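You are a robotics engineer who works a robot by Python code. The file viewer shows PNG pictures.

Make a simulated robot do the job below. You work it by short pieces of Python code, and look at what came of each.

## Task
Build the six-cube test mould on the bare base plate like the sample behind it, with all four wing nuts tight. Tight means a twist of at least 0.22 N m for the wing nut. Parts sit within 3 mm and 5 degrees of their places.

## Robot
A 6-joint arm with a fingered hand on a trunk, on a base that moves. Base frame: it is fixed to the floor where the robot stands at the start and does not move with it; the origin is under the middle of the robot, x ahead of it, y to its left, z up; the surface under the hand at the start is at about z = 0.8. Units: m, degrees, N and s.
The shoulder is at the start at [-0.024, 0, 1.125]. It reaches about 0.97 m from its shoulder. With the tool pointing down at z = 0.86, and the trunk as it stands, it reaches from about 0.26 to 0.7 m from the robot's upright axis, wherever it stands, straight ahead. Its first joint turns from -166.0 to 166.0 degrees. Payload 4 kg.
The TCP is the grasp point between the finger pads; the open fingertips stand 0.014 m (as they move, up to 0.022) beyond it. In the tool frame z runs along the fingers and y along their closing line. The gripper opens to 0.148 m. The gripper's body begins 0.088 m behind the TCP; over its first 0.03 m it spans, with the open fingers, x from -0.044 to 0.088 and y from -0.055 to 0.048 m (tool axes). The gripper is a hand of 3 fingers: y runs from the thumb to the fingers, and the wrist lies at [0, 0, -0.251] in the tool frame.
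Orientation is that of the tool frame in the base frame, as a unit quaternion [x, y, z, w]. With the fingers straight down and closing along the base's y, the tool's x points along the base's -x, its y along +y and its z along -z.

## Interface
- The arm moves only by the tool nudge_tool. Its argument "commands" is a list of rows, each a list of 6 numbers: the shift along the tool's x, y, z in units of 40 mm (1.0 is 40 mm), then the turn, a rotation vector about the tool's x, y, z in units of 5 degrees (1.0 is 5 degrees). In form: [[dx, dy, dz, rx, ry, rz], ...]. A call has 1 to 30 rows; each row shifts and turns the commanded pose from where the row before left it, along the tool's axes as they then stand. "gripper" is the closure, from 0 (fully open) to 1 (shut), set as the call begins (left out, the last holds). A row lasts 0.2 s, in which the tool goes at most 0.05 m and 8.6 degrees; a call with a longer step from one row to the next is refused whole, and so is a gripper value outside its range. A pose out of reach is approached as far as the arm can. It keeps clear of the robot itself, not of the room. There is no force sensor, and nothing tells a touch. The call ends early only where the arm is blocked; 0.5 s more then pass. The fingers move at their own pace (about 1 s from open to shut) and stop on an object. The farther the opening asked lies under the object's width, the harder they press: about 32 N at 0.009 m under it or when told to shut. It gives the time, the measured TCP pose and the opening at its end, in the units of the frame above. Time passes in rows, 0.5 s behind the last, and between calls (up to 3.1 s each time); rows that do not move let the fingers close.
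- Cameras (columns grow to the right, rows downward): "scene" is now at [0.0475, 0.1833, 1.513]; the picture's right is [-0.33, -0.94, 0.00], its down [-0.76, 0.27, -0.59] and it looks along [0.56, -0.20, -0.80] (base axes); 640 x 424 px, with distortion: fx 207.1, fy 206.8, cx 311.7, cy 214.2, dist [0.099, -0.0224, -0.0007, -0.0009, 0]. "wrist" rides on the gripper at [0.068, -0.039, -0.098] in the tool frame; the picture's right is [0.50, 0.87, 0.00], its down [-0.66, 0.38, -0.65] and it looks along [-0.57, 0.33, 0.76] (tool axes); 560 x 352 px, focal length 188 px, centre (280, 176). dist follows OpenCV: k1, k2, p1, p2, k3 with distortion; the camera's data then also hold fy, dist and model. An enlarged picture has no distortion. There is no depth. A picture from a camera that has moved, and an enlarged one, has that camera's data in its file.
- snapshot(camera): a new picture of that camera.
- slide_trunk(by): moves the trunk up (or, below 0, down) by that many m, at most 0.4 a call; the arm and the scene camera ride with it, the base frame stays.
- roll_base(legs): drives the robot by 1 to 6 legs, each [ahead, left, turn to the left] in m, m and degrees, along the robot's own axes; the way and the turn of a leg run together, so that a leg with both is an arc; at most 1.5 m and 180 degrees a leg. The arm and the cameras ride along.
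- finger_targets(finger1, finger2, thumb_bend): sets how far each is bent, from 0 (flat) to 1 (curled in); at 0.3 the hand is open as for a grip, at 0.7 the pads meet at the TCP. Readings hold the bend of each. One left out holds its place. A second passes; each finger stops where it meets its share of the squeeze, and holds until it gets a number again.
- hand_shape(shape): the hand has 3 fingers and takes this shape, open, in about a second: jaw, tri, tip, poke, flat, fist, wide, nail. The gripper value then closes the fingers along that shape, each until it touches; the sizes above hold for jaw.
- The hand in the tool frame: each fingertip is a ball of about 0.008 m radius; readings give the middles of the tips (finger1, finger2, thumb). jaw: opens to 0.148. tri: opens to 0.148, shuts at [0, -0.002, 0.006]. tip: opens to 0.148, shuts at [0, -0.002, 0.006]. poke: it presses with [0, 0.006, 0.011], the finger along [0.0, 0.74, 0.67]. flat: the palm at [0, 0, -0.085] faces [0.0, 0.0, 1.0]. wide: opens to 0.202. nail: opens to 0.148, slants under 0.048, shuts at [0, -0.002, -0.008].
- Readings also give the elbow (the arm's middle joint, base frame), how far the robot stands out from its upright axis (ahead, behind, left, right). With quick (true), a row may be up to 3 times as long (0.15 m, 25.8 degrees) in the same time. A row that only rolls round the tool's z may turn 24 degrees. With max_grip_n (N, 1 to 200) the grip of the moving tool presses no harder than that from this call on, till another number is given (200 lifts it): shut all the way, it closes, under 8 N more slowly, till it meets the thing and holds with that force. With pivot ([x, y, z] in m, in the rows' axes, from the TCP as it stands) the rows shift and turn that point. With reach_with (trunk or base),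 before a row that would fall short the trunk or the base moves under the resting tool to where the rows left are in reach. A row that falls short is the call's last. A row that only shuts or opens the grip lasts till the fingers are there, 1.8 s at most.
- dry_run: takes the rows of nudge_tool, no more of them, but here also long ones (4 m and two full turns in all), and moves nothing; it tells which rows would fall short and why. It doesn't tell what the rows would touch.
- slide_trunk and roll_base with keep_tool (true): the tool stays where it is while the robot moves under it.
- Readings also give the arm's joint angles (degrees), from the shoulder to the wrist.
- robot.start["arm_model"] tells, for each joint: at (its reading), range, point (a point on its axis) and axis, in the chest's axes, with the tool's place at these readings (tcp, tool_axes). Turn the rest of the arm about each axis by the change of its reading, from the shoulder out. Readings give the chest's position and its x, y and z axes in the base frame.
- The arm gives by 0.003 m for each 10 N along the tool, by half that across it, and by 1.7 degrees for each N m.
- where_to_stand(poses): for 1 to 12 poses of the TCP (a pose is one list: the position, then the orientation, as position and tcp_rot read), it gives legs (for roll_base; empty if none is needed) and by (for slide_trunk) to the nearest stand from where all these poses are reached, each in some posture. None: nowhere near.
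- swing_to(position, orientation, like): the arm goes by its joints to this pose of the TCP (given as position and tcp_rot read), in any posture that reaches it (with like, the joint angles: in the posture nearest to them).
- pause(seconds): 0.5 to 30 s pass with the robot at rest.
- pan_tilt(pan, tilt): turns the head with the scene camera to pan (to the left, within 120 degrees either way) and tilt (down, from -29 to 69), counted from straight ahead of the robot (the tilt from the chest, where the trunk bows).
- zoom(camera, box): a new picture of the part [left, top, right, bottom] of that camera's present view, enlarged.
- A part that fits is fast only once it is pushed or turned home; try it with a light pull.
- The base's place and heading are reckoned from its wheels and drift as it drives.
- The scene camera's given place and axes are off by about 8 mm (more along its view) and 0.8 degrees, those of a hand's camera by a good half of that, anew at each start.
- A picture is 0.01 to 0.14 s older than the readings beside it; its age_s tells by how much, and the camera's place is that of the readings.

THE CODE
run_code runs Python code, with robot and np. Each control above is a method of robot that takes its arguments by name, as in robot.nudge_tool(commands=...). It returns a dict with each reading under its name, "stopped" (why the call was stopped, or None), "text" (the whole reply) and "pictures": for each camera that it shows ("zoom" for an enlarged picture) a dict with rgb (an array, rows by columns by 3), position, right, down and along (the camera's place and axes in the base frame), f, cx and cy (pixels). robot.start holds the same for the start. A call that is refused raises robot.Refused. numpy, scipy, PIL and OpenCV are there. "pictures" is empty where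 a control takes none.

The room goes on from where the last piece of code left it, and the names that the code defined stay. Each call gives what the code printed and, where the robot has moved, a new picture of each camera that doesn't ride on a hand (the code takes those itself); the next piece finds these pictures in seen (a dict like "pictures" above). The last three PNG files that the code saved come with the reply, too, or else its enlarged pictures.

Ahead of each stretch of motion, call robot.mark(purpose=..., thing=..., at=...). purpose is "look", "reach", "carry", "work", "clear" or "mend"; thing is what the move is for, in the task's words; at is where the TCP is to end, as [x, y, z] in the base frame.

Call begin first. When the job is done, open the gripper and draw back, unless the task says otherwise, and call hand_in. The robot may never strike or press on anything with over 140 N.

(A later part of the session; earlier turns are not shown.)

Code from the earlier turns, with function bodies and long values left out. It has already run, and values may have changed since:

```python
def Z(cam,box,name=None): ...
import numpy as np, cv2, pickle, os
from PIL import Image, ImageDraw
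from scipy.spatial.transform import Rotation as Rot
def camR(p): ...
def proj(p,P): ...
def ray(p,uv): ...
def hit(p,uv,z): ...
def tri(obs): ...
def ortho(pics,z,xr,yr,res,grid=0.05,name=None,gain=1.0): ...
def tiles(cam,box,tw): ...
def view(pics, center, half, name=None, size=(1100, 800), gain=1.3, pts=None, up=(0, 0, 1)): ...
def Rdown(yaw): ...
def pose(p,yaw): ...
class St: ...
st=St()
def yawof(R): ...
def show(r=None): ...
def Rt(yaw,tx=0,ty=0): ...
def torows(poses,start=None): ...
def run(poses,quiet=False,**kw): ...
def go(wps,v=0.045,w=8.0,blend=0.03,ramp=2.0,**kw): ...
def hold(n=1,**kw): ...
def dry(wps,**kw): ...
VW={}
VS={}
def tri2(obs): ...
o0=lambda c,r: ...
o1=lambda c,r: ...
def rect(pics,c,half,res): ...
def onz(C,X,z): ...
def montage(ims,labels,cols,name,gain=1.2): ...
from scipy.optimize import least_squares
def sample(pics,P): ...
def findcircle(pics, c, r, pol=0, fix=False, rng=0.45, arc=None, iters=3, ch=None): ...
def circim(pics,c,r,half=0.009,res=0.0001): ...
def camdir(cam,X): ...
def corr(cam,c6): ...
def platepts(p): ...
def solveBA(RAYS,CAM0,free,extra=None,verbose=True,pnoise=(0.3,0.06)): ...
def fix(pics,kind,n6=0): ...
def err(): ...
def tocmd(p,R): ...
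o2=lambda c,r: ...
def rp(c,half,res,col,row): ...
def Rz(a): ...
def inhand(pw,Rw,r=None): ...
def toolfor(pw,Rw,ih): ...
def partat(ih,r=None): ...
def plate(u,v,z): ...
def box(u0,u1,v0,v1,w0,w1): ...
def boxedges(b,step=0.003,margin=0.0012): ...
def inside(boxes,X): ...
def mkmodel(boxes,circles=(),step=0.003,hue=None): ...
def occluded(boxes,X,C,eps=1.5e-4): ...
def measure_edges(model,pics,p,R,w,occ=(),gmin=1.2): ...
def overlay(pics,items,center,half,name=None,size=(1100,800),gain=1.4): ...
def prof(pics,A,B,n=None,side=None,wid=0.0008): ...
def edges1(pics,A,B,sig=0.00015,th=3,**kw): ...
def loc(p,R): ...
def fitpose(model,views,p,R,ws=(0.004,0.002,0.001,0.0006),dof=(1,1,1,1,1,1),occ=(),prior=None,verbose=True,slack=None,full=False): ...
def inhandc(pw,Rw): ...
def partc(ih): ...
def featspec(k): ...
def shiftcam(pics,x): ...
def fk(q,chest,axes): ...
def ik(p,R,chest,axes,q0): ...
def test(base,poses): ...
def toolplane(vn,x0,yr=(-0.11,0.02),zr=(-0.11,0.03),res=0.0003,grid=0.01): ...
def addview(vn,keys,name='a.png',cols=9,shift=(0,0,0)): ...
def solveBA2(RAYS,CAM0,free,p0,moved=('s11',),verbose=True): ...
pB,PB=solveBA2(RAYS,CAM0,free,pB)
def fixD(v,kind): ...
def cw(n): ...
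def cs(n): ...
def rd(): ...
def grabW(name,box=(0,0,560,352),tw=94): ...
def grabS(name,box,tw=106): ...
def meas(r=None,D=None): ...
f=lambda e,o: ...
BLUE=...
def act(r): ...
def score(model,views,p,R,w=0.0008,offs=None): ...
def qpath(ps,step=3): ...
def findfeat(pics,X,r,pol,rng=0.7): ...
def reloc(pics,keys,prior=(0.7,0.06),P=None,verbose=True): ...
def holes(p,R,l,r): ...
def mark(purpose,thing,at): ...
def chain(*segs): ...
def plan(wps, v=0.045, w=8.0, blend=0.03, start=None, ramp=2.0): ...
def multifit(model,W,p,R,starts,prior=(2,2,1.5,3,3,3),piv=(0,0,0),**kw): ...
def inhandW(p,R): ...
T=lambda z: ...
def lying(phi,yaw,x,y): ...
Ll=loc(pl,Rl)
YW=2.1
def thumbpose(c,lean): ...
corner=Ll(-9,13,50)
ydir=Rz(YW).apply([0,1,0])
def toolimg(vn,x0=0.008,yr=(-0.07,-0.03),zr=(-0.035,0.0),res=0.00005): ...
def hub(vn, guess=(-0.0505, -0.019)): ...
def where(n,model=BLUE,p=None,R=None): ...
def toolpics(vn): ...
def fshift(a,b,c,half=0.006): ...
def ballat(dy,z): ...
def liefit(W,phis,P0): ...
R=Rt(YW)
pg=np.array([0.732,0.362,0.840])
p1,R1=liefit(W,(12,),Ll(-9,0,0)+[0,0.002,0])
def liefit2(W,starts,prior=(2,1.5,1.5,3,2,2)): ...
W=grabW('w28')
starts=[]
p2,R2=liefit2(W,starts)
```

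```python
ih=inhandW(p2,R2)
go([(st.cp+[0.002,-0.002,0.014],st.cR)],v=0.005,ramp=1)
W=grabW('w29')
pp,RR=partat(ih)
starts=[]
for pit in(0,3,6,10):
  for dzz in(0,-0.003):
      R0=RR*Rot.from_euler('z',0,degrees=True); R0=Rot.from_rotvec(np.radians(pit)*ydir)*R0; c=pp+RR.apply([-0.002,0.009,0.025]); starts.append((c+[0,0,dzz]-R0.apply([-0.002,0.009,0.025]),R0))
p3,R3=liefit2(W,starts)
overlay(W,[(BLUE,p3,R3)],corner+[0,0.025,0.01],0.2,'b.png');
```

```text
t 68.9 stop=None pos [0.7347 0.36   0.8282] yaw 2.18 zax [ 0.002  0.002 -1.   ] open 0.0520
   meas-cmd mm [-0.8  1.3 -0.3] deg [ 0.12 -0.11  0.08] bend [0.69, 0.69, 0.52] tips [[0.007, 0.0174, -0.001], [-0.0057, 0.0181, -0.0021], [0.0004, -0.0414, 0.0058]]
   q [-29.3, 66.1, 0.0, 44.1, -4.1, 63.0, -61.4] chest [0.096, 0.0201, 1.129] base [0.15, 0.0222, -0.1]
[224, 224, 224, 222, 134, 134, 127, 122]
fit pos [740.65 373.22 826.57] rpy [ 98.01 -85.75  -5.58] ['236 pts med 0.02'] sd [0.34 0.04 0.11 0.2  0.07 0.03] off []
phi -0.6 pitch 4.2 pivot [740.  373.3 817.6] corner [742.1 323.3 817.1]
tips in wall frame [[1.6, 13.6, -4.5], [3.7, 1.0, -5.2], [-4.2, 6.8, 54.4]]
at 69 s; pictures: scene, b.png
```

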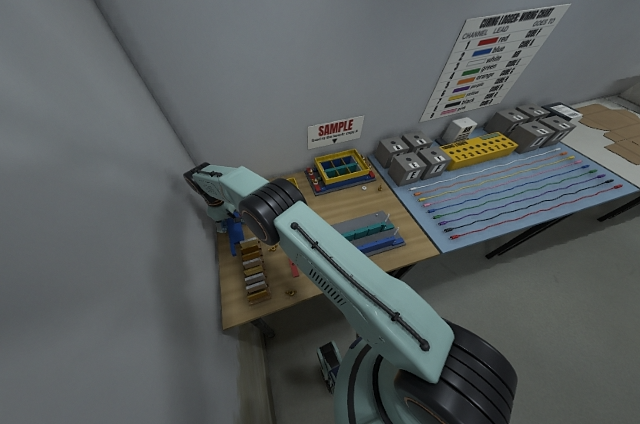

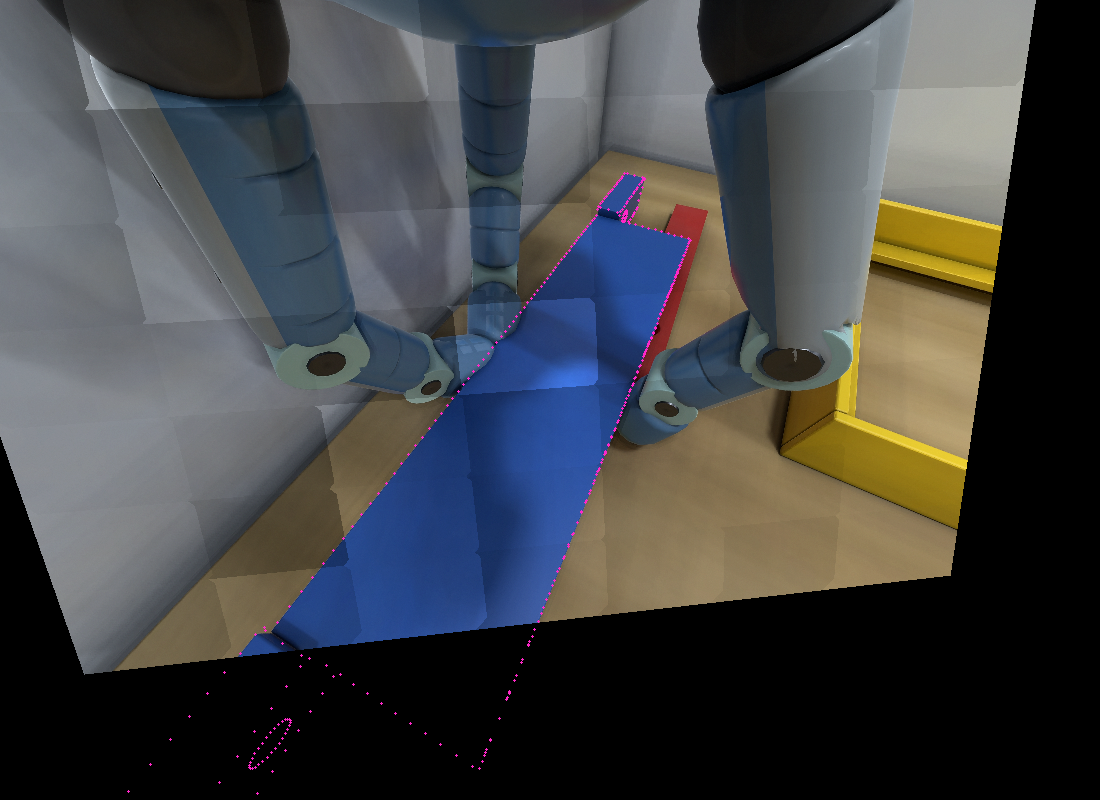

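```python
ih=inhandW(p3,R3)
Rn=Rot.from_rotvec(np.radians(-5)*ydir)*st.cR; print(Rn.apply([0,0,1]))
go([(st.cp+[0.002,-0.006,0.005],Rn)],v=0.005,w=2,ramp=1)
def lietrack(n,pits=(0,2,4,7)):
    W=grabW(n); pp,RR=partat(ih); starts=[]
    for pit in pits:
      for dzz in(0,-0.002):
        R0=Rot.from_rotvec(np.radians(pit)*ydir)*RR; c=pp+RR.apply([-0.002,0.007,0.025]); starts.append((c+[0,0,dzz]-R0.apply([-0.002,0.007,0.025]),R0))
    p,R=liefit2(W,starts); overlay(W,[(BLUE,p,R)],p+[0,-0.02,0.0],0.2,'b.png'); return W,p,R
W,p3,R3=lietrack('w30')
```

```text
[ 0.08709721  0.00319371 -0.9961947 ]
t 70.2 stop=None pos [0.7363 0.3541 0.8308] yaw 2.29 zax [ 0.0919  0.0019 -0.9958] open 0.0517
   meas-cmd mm [-1.2  1.4 -2.7] deg [-0.09 -0.27  0.19] bend [0.69, 0.7, 0.51] tips [[0.0056, 0.0178, -0.001], [-0.0057, 0.0181, -0.0021], [0.0004, -0.0414, 0.0058]]
   q [-29.8, 61.0, 0.0, 54.5, -7.8, 53.5, -58.6] chest [0.096, 0.0201, 1.129] base [0.1499, 0.0222, -0.1]
[236, 236, 235, 235, 234, 151, 136, 133]
fit pos [742.59 367.06 831.18] rpy [ 97.07 -88.38  -4.56] ['244 pts med 0.02'] sd [0.36 0.04 0.11 0.23 0.07 0.03] off []
phi -0.2 pitch 1.6 pivot [742.3 367.1 822.2] corner [744.5 317.1 822. ]
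tips in wall frame [[-0.3, 12.5, -5.2], [2.1, 1.4, -5.4], [-6.1, 6.7, 54.1]]
at 70 s; pictures: scene, b.png
```

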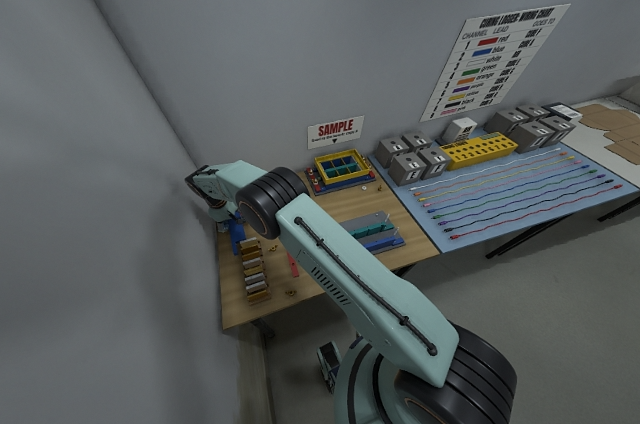

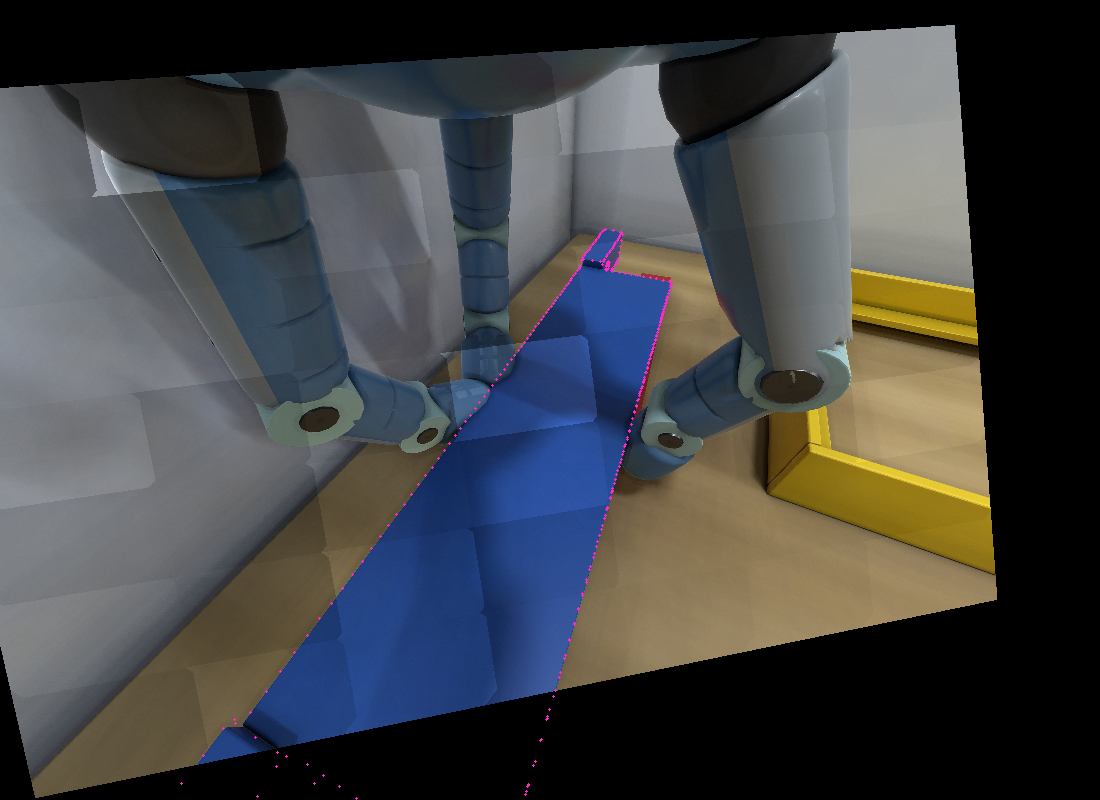

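```python
pa=p3+[0.001,-0.0015,0.0]-0*st.cp
# in-hand pose against the commanded pose, reading bias removed
ih=inhandc(pa+[0,0,0.0],R3)
Rw=Rz(94.25)*Rot.from_euler('y',-90,degrees=True)
Rw=Rot.from_rotvec(np.radians(-2.5)*ydir)*Rw
T=lambda z: toolfor(np.array([0.796,0.3617,z])-Rw.apply([-0.009,0,0]),Rw,ih)
wps=[T(0.821),T(0.8065)+(0.006,)]
ps=plan(wps,v=0.018,w=3,blend=0.006,ramp=1); print(len(ps)); Qp=qpath(ps,3); print(np.round(Qp))
if Qp[:,-1].max()<0.5:
    ih=inhandW(p3,R3); run(ps)
    W,p4,R4=lietrack('w31',pits=(-1,1,3,5))
    BAR=mkmodel([box(-79.9,79.9,-9.9,9.9,0,7.9)],[(33,0,8,5),(-33,0,8,5)],hue='red')
    pb2=np.r_[(PB['bar2a']+PB['bar2b'])[:2]/2,0.8]
    fitpose(BAR,[cs('s11')],pb2,Rz(4.25),dof=(1,1,0,0,0,1),ws=(0.002,0.001,0.0006))
    pbw,Rbw=fitpose(BAR,[W],pb2+[-0.001,0.0015,0],Rz(4.25),occ=[(BLUE['boxes'],p4,R4)],prior=[2,2,1,.2,.2,.3],ws=(0.003,0.002,0.001,0.0006))
    overlay(W,[(BLUE,p4,R4),(BAR,pbw,Rbw)],p4+[0.02,-0.03,0.0],0.12,'b.png');
```

```text
6
[[-29.  62.   0.  51.  -8.  55. -59.   0.]
 [-28.  69.   0.  38.  -9.  58. -62.   0.]
 [-28.  70.   0.  38.  -9.  58. -62.   0.]]
t 71.7 stop=None pos [0.7892 0.3506 0.8161] yaw 3.43 zax [ 0.1595  0.005  -0.9872] open 0.0517
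   meas-cmd mm [-0.6  2.  -1.3] deg [ 0.   -0.07 -0.4 ] bend [0.69, 0.7, 0.51] tips [[0.0056, 0.0178, -0.001], [-0.0057, 0.0181, -0.0021], [0.0004, -0.0414, 0.0058]]
   q [-28.0, 70.0, 0.0, 37.9, -8.9, 57.4, -61.8] chest [0.0959, 0.02, 1.1291] base [0.1499, 0.0222, -0.1]
[235, 234, 234, 234, 233, 233, 233, 144]
fit pos [795.27 363.63 816.63] rpy [  2.25 -89.77  91.53] ['245 pts med 0.03'] sd [0.26 0.04 0.11 0.22 0.07 0.03] off []
phi 0.2 pitch 0.0 pivot [795.3 363.6 807.6] corner [798.6 313.7 807.8]
tips in wall frame [[-0.5, 12.5, -5.2], [2.4, 1.5, -5.5], [-6.3, 6.6, 54.0]]
fit pos [824.88 328.25 800.  ] rpy [0.   0.   4.24] ['226 pts med 0.12'] sd [0.18 0.06 0.08] off []
numpy/_core/fromnumeric.py:3860: RuntimeWarning: Mean of empty slice.
  return _methods._mean(a, axis=axis, dtype=dtype,
numpy/_core/_methods.py:144: RuntimeWarning: invalid value encountered in scalar divide
  ret = ret.dtype.type(ret / rcount)
Traceback (most recent call last):
  File "code64", line 16, in <module>
    pbw,Rbw=fitpose(BAR,[W],pb2+[-0.001,0.0015,0],Rz(4.25),occ=[(BLUE['boxes'],p4,R4)],prior=[2,2,1,.2,.2,.3],ws=(0.003,0.002,0.001,0.0006))
            ~~~~~~~^^^^^^^^^^^^^^^^^^^^^^^^^^^^^^^^^^^^^^^^^^^^^^^^^^^^^^^^^^^^^^^^^^^^^^^^^^^^^^^^^^^^^^^^^^^^^^^^^^^^^^^^^^^^^^^^^^^^^^^^^
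  File "code27", line 8, in fitpose
    E=[measure_edges(model,v,p+off[k],R,w,occ) for k,v in enumerate(views)]
       ~~~~~~~~~~~~~^^^^^^^^^^^^^^^^^^^^^^^^^^
  File "code24", line 48, in measure_edges
    g=np.linalg.norm(ndi.gaussian_filter1d(im,sig,axis=1,order=1,mode='nearest'),axis=2)*sig
                     ~~~~~~~~~~~~~~~~~~~~~^^^^^^^^^^^^^^^^^^^^^^^^^^^^^^^^^^^^^^
ValueError: cannot convert float NaN to integer
at 72 s; pictures: scene, b.png
```

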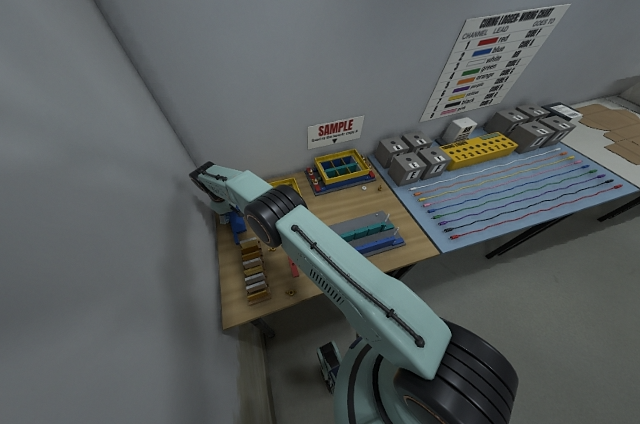

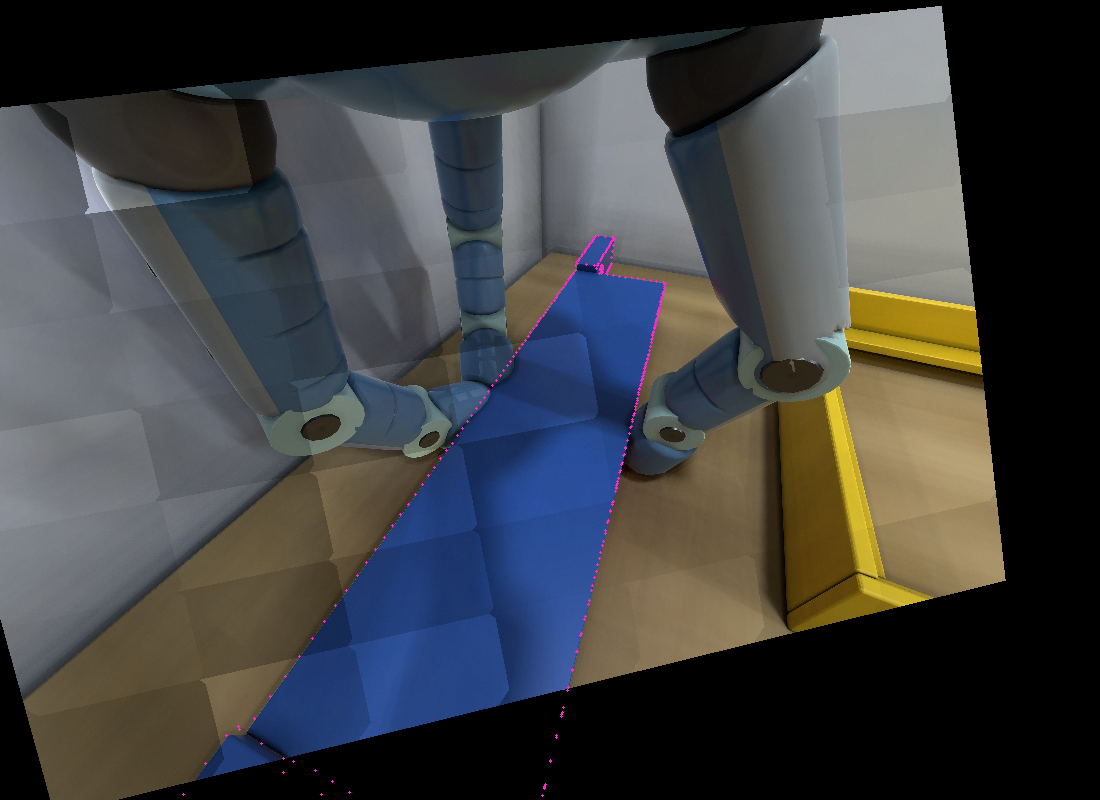

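```python
hold(2,gripper=0.45)
W=grabW('w32')
starts=[]
for phi in(0,10,14,16,18,20):
  for dy in(0,0.003):
    R0=Rz(93.8)*Rot.from_euler('y',-(90-phi),degrees=True)
    p0=np.array([0.7953,0.3381+(0.008/np.tan(np.radians(phi)) if phi else 0.0255),0.7996 if phi else 0.8076])+[0,dy-0.0015,0]
    starts.append((p0-R0.apply([-0.009,0,0]),R0))
p5,R5=liefit2(W,starts)
overlay(W,[(BLUE,p5,R5)],p5+[0.0,-0.03,0.0],0.14,'b.png');
```

```text
t 73.3 stop=None pos [0.79   0.35   0.8222] yaw 3.81 zax [ 0.1572  0.0133 -0.9875] open 0.0821
   meas-cmd mm [0.2 1.4 4.8] deg [ 0.43  0.06 -0.02] bend [0.48, 0.48, 0.48] tips [[0.043, 0.0249, 0.0047], [-0.0422, 0.0245, 0.0054], [-0.0006, -0.0488, 0.0063]]
   q [-27.9, 69.9, 0.0, 37.4, -8.3, 57.9, -62.5] chest [0.0972, 0.0201, 1.1282] base [0.15, 0.0222, -0.1]
[177, 176, 175, 175, 63, 62, 59, 32, 30, 29, 13, 8]
fit pos [794.91 365.46 808.2 ] rpy [  0.07 -72.84  94.32] ['197 pts med 0.03'] sd [0.18 0.08 0.12 0.17 0.08 0.04] off []
phi 17.2 pitch 0.0 pivot [795.1 362.8 799.6] corner [798.8 315.2 814.4]
tips in wall frame [[5.6, 47.6, -9.1], [17.4, -36.7, -4.1], [-11.4, 5.0, 63.3]]
at 73 s; pictures: scene, b.png
```

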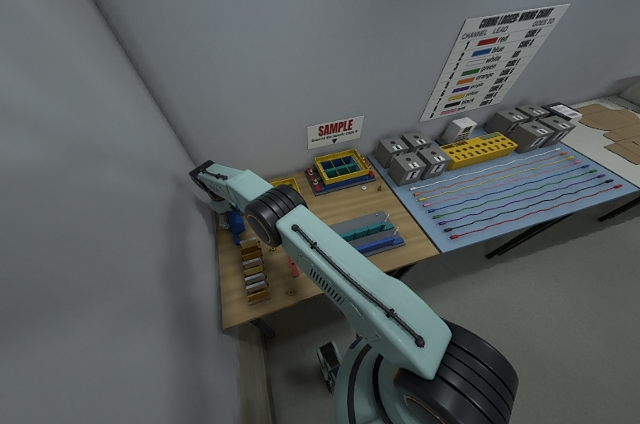

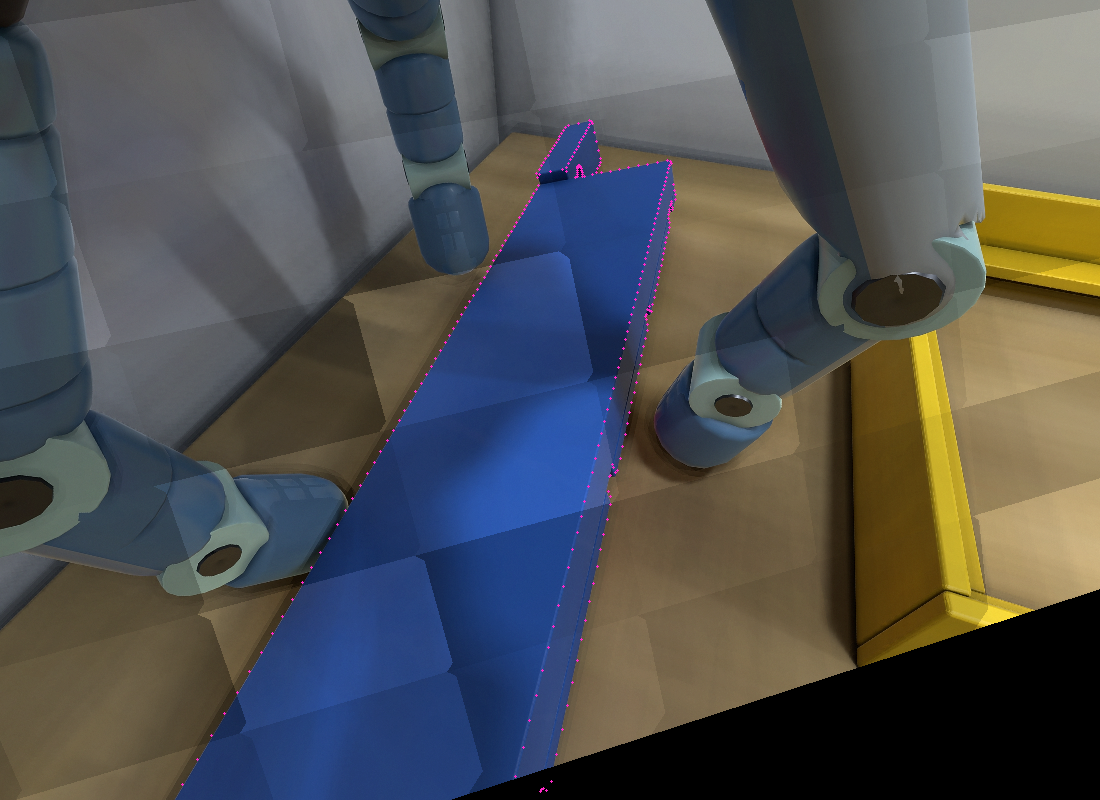

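```python
YW=4.3; ydir=Rz(YW).apply([0,1,0]); bias=np.array([-0.0007,0.0015,0.0])
L5=loc(p5,R5); P0=L5(-9,65,0)-bias; P0[2]=0.8; print(P0,L5(-9,65,50))
def tb(dy,z,lean=38): return thumbpose(P0+dy*ydir+[0,0,z],lean)
wps=[(st.cp+[-0.003,0,0.022],st.cR,0.015),tb(-0.061,0.03,8),tb(-0.060,0.016,38)+(0.02,),tb(-0.058,0.0125)+(0.004,)]
ps=plan(wps,v=0.025,w=6,blend=0.004); print(len(ps)); Qp=qpath(ps,3); print(np.round(Qp))
if Qp[:,-1].max()<0.5:
    mark("mend","second blue side wall",ps[-1][0]); run(ps,gripper=0.5)
    W=grabW('w33'); p6,R6=liefit2(W,[(p5+[0,dy,dz_],R5) for dy in(-.0015,0,.0015) for dz_ in(-0.001,0.001)])
    overlay(W,[(BLUE,p6,R6)],P0+[0.0,-0.04,0.01],0.07,'b.png');
```

```text
[0.73100472 0.3563346  0.8       ] [0.73397007 0.31019999 0.81437596]
11
[[ -28.   69.    0.   39.   -9.   57.  -62.    0.]
 [ -26.   61.    0.   53.    1.   55.  -69.    0.]
 [ -20.   56.    0.   64.   26.   49.  -91.    0.]
 [ -14.   57.    0.   68.   48.   52. -113.    0.]
 [ -14.   58.    0.   68.   48.   51. -113.    0.]]
t 75.7 stop=None pos [0.7319 0.3321 0.8463] yaw 4.08 zax [-0.0454  0.6134 -0.7884] open 0.0743
   meas-cmd mm [-1.   1.9  1.4] deg [-0.04  0.07 -0.16] bend [0.5, 0.5, 0.5] tips [[0.0403, 0.0229, 0.0064], [-0.0386, 0.0214, 0.006], [-0.0003, -0.0454, 0.0062]]
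   q [-14.4, 57.7, 0.0, 67.7, 48.1, 51.1, -112.7] chest [0.0975, 0.0201, 1.1282] base [0.15, 0.0222, -0.1]
[89, 82, 60, 60, 51, 37]
fit pos [794.04 365.74 808.35] rpy [  0.34 -70.35  94.64] ['137 pts med 0.06'] sd [0.14 0.23 0.16 0.11 0.09 0.13] off []
phi 19.7 pitch 0.1 pivot [794.3 362.7 799.9] corner [798.4 315.8 816.7]
tips in wall frame [[42.2, 104.9, 21.0], [40.8, 26.0, 23.2], [-15.5, 65.0, 58.3]]
at 76 s; pictures: scene, b.png
```

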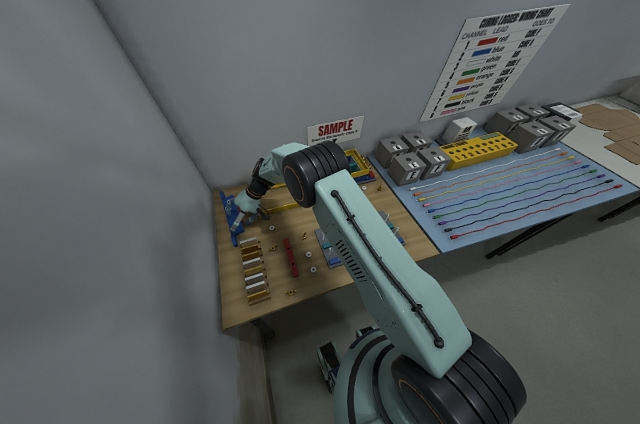

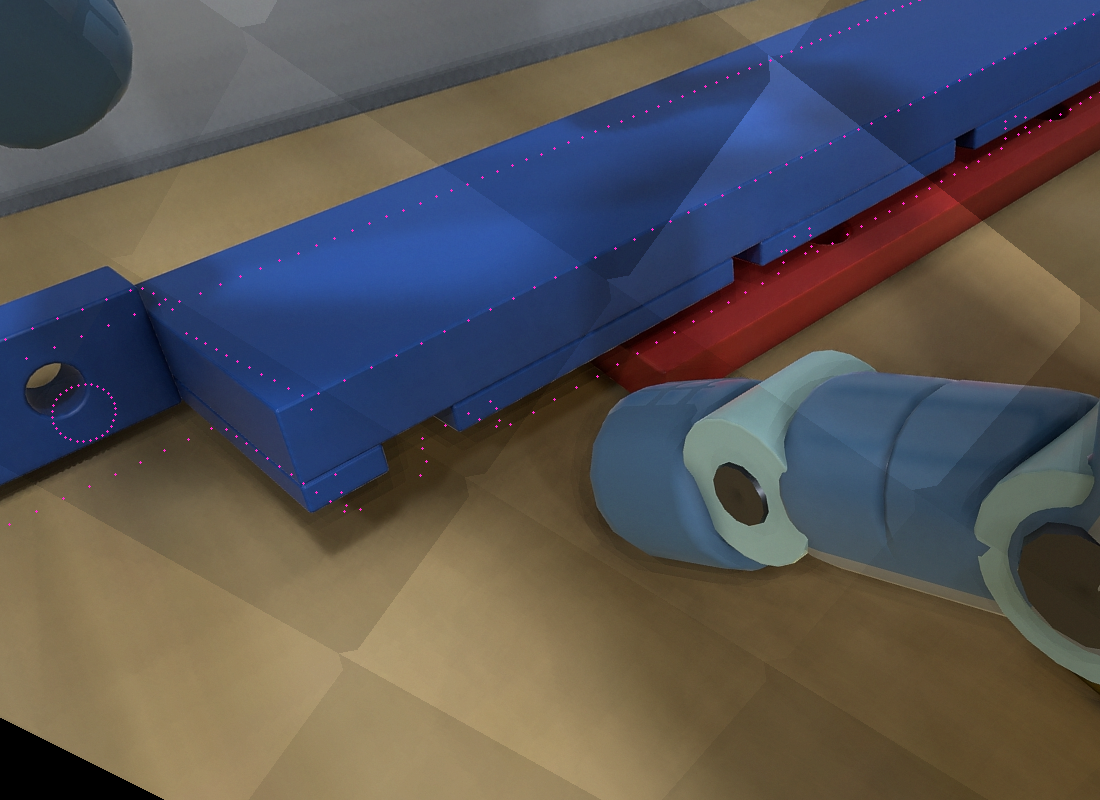

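```python
starts=[]
for phi in(12,14,16,18):
  for dy in(0.002,0.005,0.008,0.011):
    R0=Rz(94.3)*Rot.from_euler('y',-(90-phi),degrees=True); starts.append((np.array([0.795,0.3628+dy,0.7998])-R0.apply([-0.009,0,0]),R0))
p6,R6=liefit2(W,starts)
pbw,Rbw=fitpose(BAR,[W],pb2+[-0.001,0.002,0],Rz(4.25),occ=[(BLUE['boxes'],p6,R6)],prior=[2,2,1,.2,.2,.3],ws=(0.004,0.003,0.002,0.001,0.0006))
overlay(W,[(BLUE,p6,R6),(BAR,pbw,Rbw)],P0+[0.0,-0.04,0.01],0.07,'b.png');
```

```text
[239, 238, 237, 236, 235, 234, 234, 233, 126, 126, 126, 100, 93, 92, 73, 56]
fit pos [792.36 373.64 808.44] rpy [ -0.15 -76.58  94.83] ['316 pts med 0.05'] sd [0.07 0.11 0.08 0.08 0.04 0.05] off []
phi 13.4 pitch -0.0 pivot [792.5 371.6 799.7] corner [796.5 323.1 811.3]
tips in wall frame [[42.5, 103.7, 24.6], [41.2, 24.8, 26.6], [-10.9, 63.7, 67.8]]
fit pos [825.56 330.42 799.37] rpy [ 0.08 -0.04  4.51] ['122 pts med 0.05'] sd [0.82 0.44 0.49 0.19 0.15 0.13] off []
at 76 s; pictures: b.png
```

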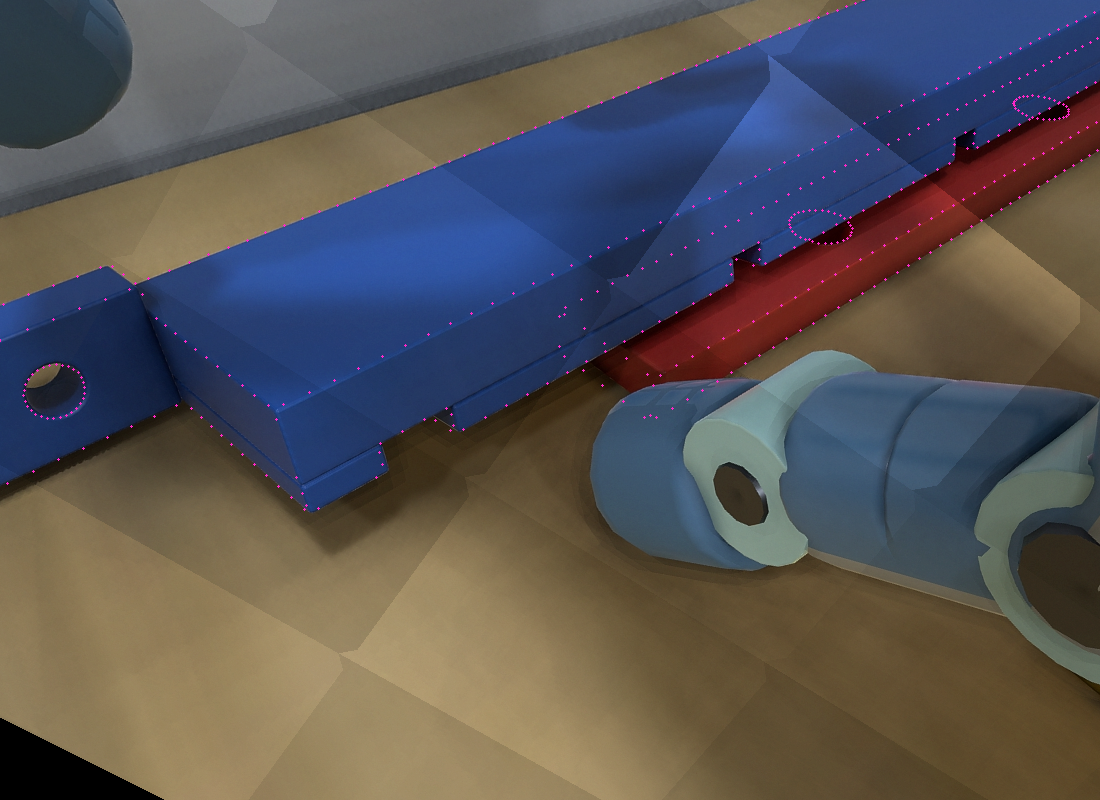

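```python
ims=[];lb=[]
for n in('w0','w27','w1','w2','w18','w28'):
    t=np.array(VW[n]['r']['fingertips'][1]); v=view(toolpics(n),t,0.02,size=(400,400),up=(0,0,-1),gain=1.6); I=Image.fromarray(v['rgb']); d=ImageDraw.Draw(I)
    for r in(80,110): d.ellipse([200-r,200-r,200+r,200+r],outline=(255,0,0) if r==80 else (255,255,0))
    a=t-v['position']; ims.append(np.array(I)); lb.append('%s bend %.2f view elev %.0f'%(n,VW[n]['r']['bend'][1],np.degrees(np.arcsin(a[2]/np.linalg.norm(a)))))
montage(ims,lb,3,'a.png',1)
ims=[];lb=[]
for n in('w0','w27','w1','w2','w18','w33'):
    t=np.array(VW[n]['r']['fingertips'][2]); v=view(toolpics(n),t,0.025,size=(400,400),up=(0,0,-1),gain=1.6); I=Image.fromarray(v['rgb']); d=ImageDraw.Draw(I)
    for r in(64,88): d.ellipse([200-r,200-r,200+r,200+r],outline=(255,0,0) if r==64 else (255,255,0))
    ims.append(np.array(I)); lb.append('%s bend %.2f'%(n,VW[n]['r']['bend'][2]))
montage(ims,lb,3,'b.png',1)
S=grabS('s33',[200,165,300,270]); pm,Rm=meas(); tb_=pm+Rm.apply(st.r['fingertips'][2])
view(S,tb_,0.09,'c.png');
```

```text
at 76 s; pictures: a.png, b.png, c.png
```

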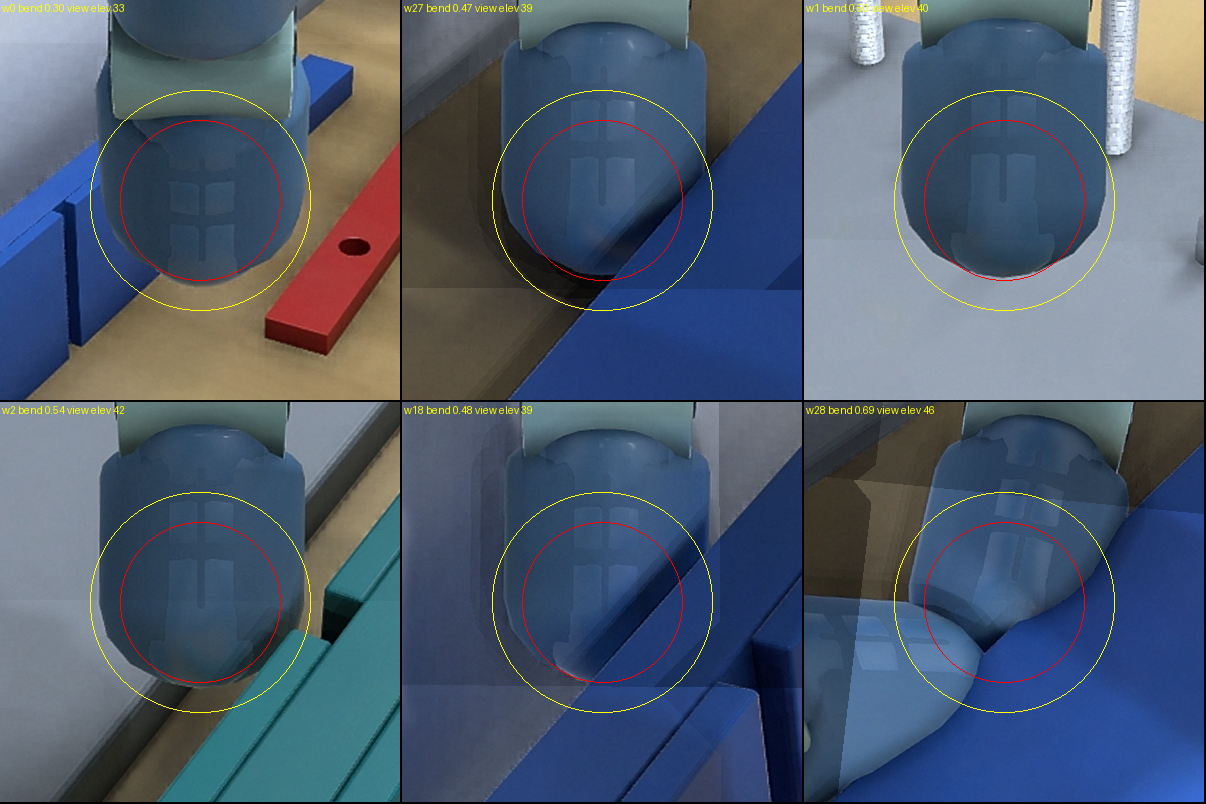

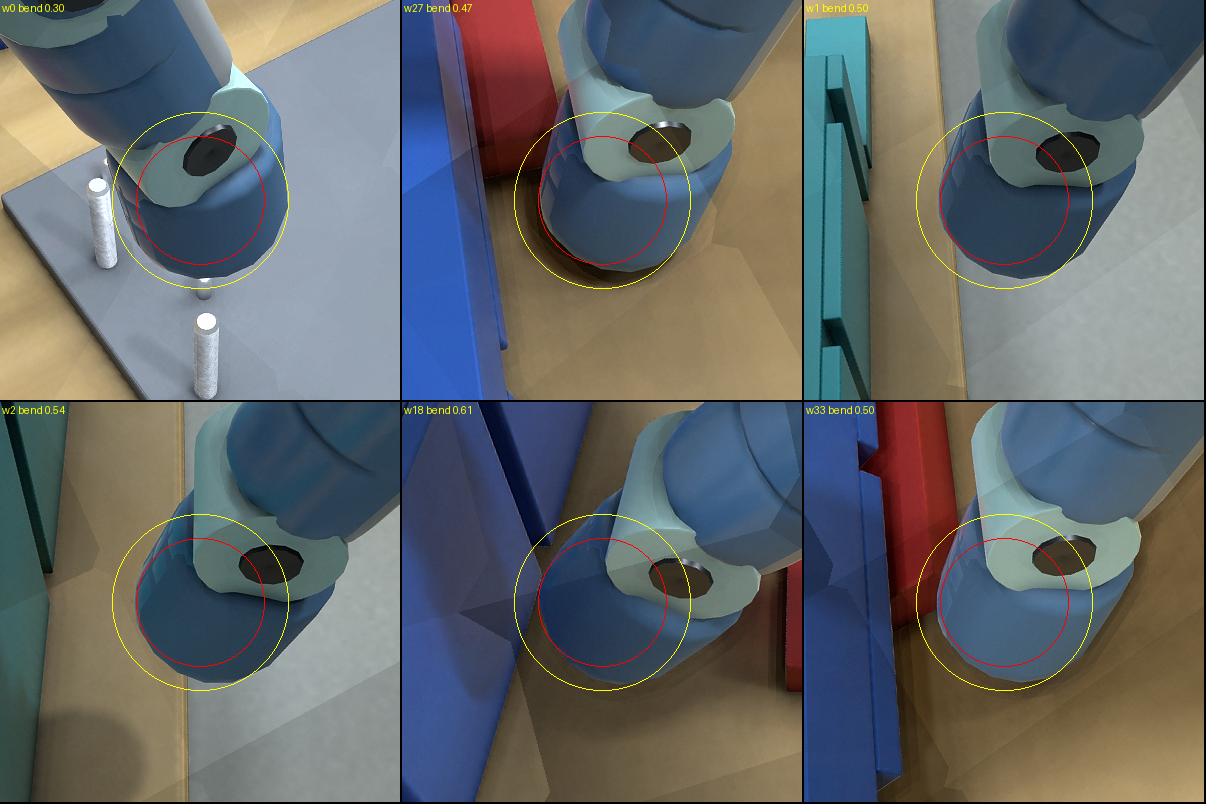

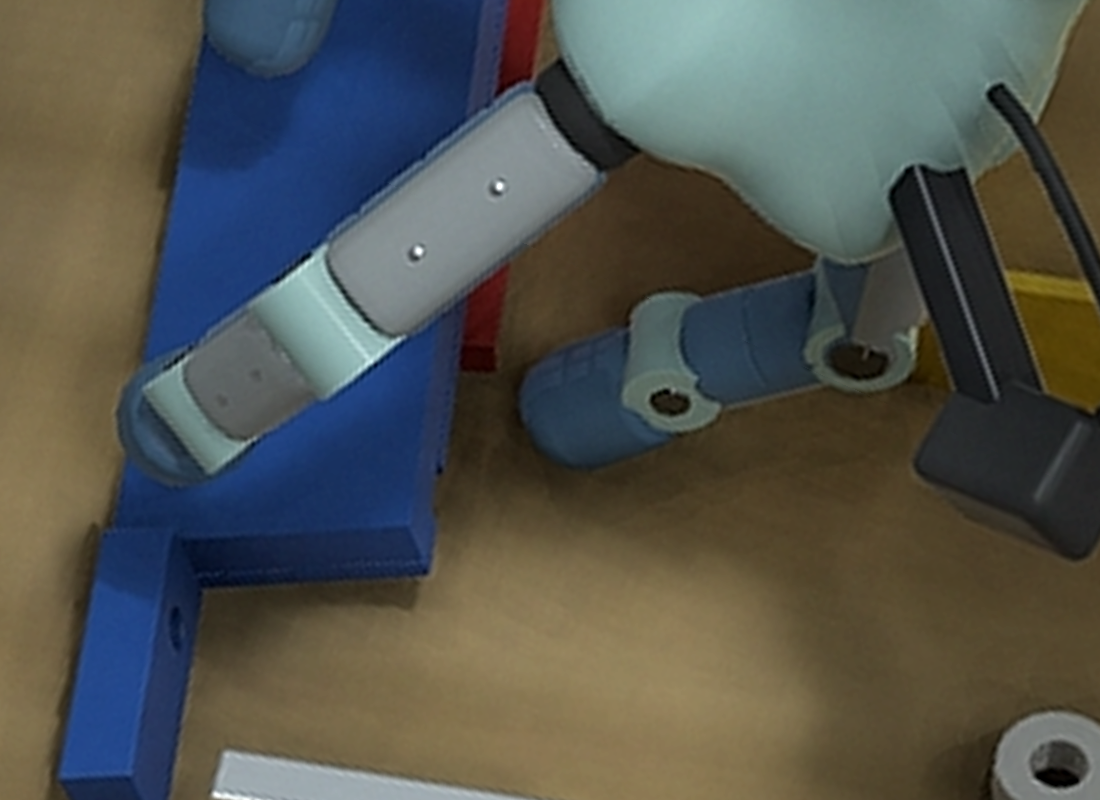

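```python
mark("mend","second blue side wall",(0.7925,0.346,0.865))
go([(st.cp+[0,-0.003,0.02],st.cR,0.015),((0.7235,0.343,0.868),Rt(4.8))],v=0.025,w=7,blend=0.006)
chest0=(np.array(st.r['chest position']),np.array(st.r['chest axes'])); r0=st.r
act(robot.roll_base(legs=[[0.07,0,0]]))
print(st.r['text'])
act(robot.finger_targets(finger1=0.17,finger2=0.17,thumb_bend=0.52))
S=grabS('s34',[205,150,430,365]); W=grabW('w34')
ortho(S,0.812,(0.36,1.0),(-0.38,0.45),0.0007,name='a.png',gain=1.4);
```

```text
t 78.0 stop=None pos [0.7214 0.3445 0.8686] yaw 4.59 zax [ 0.0061 -0.0018 -1.    ] open 0.0743
   meas-cmd mm [-2.1  1.5  0.6] deg [-0.1  -0.35 -0.21] bend [0.5, 0.5, 0.5] tips [[0.0403, 0.0229, 0.0064], [-0.0386, 0.0214, 0.006], [-0.0003, -0.0454, 0.0062]]
   q [-29.0, 58.1, 0.0, 53.8, -4.4, 61.3, -63.8] chest [0.0975, 0.0202, 1.1282] base [0.1499, 0.0222, -0.1]
t 79.5 stop=None pos [0.7887 0.3449 0.8695] yaw 4.70 zax [ 0.0061 -0.0017 -1.    ] open 0.0743
   meas-cmd mm [65.2  1.9  1.5] deg [-0.1  -0.35 -0.1 ] bend [0.5, 0.5, 0.5] tips [[0.0403, 0.0229, 0.0064], [-0.0386, 0.0214, 0.006], [-0.0003, -0.0454, 0.0062]]
   q [-29.0, 58.1, 0.0, 53.8, -4.4, 61.3, -63.9] chest [0.1618, 0.0206, 1.1299] base [0.2194, 0.0216, 0.1]
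time_s: 79.5
position: [0.7875, 0.3443, 0.8695]
tcp_rot: [-0.04, 0.999, -0.001, 0.003]
opening: 0.0743
shape: jaw
bend: [0.5, 0.5, 0.5]
fingertips: [[0.0403, 0.0229, 0.0064], [-0.0386, 0.0214, 0.006], [-0.0003, -0.0454, 0.0062]]
joint angles: [-29.0, 58.1, 0.0, 53.8, -4.4, 61.3, -63.9]
elbow: [0.5071, 0.1851, 1.2506]
trunk travel left (down, up): [-0.275, 0.042]
robot x, y, heading: [0.2194, 0.0216, 0.1]
stands out: [0.638, 0.278, 0.381, 0.26]
chest position: [0.1618, 0.0206, 1.1299]
chest axes: [[0.9913, -0.0029, -0.1319], [0.0029, 1.0, 0.0], [0.1319, -0.0004, 0.9913]]
head pan, tilt: [-19.5, 53.5]
t 80.7 stop=None pos [0.7888 0.344  0.8691] yaw 4.70 zax [ 0.0061 -0.0017 -1.    ] open 0.1004
   meas-cmd mm [65.3  1.   1.1] deg [-0.1  -0.35 -0.1 ] bend [0.24, 0.24, 0.42] tips [[0.0774, 0.0448, 0.0009], [-0.0781, 0.0438, 0.0018], [0.0008, -0.0409, 0.0051]]
   q [-29.0, 58.1, 0.0, 53.8, -4.4, 61.3, -63.9] chest [0.1626, 0.0193, 1.129] base [0.2197, 0.0216, 0.1]
at 81 s; pictures: scene, a.png
```

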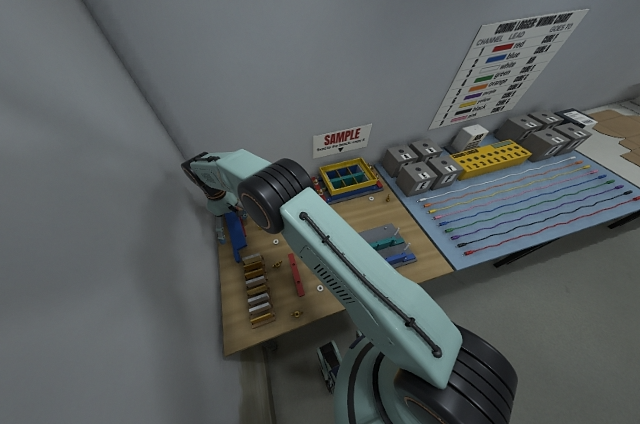

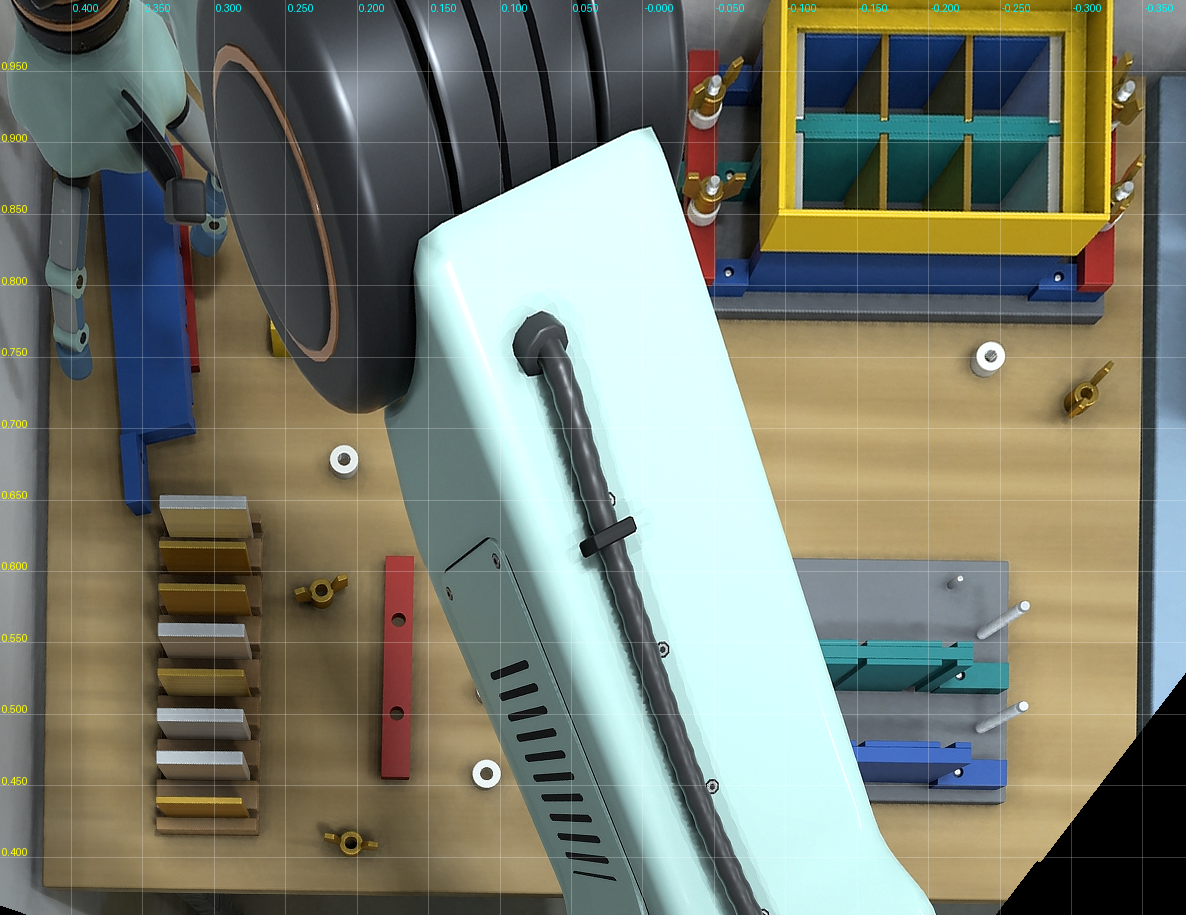

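```python
def rebase(sn,keys,shift=(0,0)):
    pics=cs(sn); obs=[]
    for k in keys:
        r,pol=featspec(k)
        for dx,dy in sorted([(a,b) for a in(-.002,0,.002) for b in(-.002,0,.002)],key=lambda x:np.hypot(*x)):
            o=findfeat(pics,PB[k]+[shift[0]+dx,shift[1]+dy,0],r,pol)
            if o: obs.append((k,o[0])); break
    c=np.array([0.6,0,0]); f=lambda x:np.concatenate([(Rz(x[2]).apply(X-c)+c+[x[0]/1e3,x[1]/1e3,0]-PB[k])[:2]*1e3 for k,X in obs])
    s=least_squares(f,np.zeros(3),loss='soft_l1',f_scale=0.2); print('rebase',np.round(s.x,2),[k for k,_ in obs],'res',np.round(s.fun,2))
    Q=Rz(s.x[2]); t=c-Q.apply(c)+[s.x[0]/1e3,s.x[1]/1e3,0]; old=st.D
    st.D=(Q*old[0],Q.apply(old[1])+t); return st.D
D=rebase('s34',['studRN','studRF','dRF','bar1a','bar1b','wash1','wash3','wash4'],(0.001,0.002))
VS['s34']['D']=D; VW['w34']['D']=D; S=cs('s34'); W=cw('w34')
p7,R7=fitpose(BLUE,[S],p6+[0,-0.002,0],R6,ws=(0.003,0.002,0.001,0.0006),prior=[2,2,0.3,2,2,2])
p8,R8=liefit2(W,[(p7+[dx,dy,0],R7) for dx in(-.003,0,.003) for dy in(-.002,0,0.002)])
pm,Rm=meas(); st.cp=pm-(p8-p7); st.cR=Rt(4.8+0.1+np.degrees((D[0]*VW['w33']['D'][0].inv()).as_rotvec()[2])); print(pm,st.cp,yawof(Rm),yawof(st.cR))
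overlay(W,[(BLUE,p8,R8)],p8+[0,-0.025,0.0],0.14,'b.png');
```

```text
rebase [ 1.07 -0.06  0.04] ['studRN', 'studRF', 'dRF', 'bar1a', 'bar1b', 'wash1', 'wash3', 'wash4'] res [ 0.02  0.06  0.06  0.01 -0.17 -0.05  0.05 -0.02 -0.1   0.02  0.06 -0.02  0.   -0.    0.04  0.01]
fit pos [794.15 371.68 808.43] rpy [ -4.24 -76.8   98.65] ['235 pts med 0.09'] sd [0.76 0.13 0.29 0.34 0.57 0.1 ] off []
[218, 218, 211, 205, 200, 166, 160, 70, 29]
fit pos [793.01 372.43 807.86] rpy [ -0.59 -77.01  95.22] ['235 pts med 0.04'] sd [0.17 0.09 0.17 0.19 0.11 0.05] off []
phi 13.0 pitch -0.1 pivot [793.2 370.4 799.1] corner [797.1 321.9 810.3]
tips in wall frame [[62.2, 83.0, -2.8], [61.7, -72.5, -2.1], [39.3, 6.2, 79.8]]
[0.78963825 0.34407168 0.8691    ] [0.79077848 0.34331382 0.86967597] 4.739626972182317 4.939618033754987
at 81 s; pictures: b.png
```

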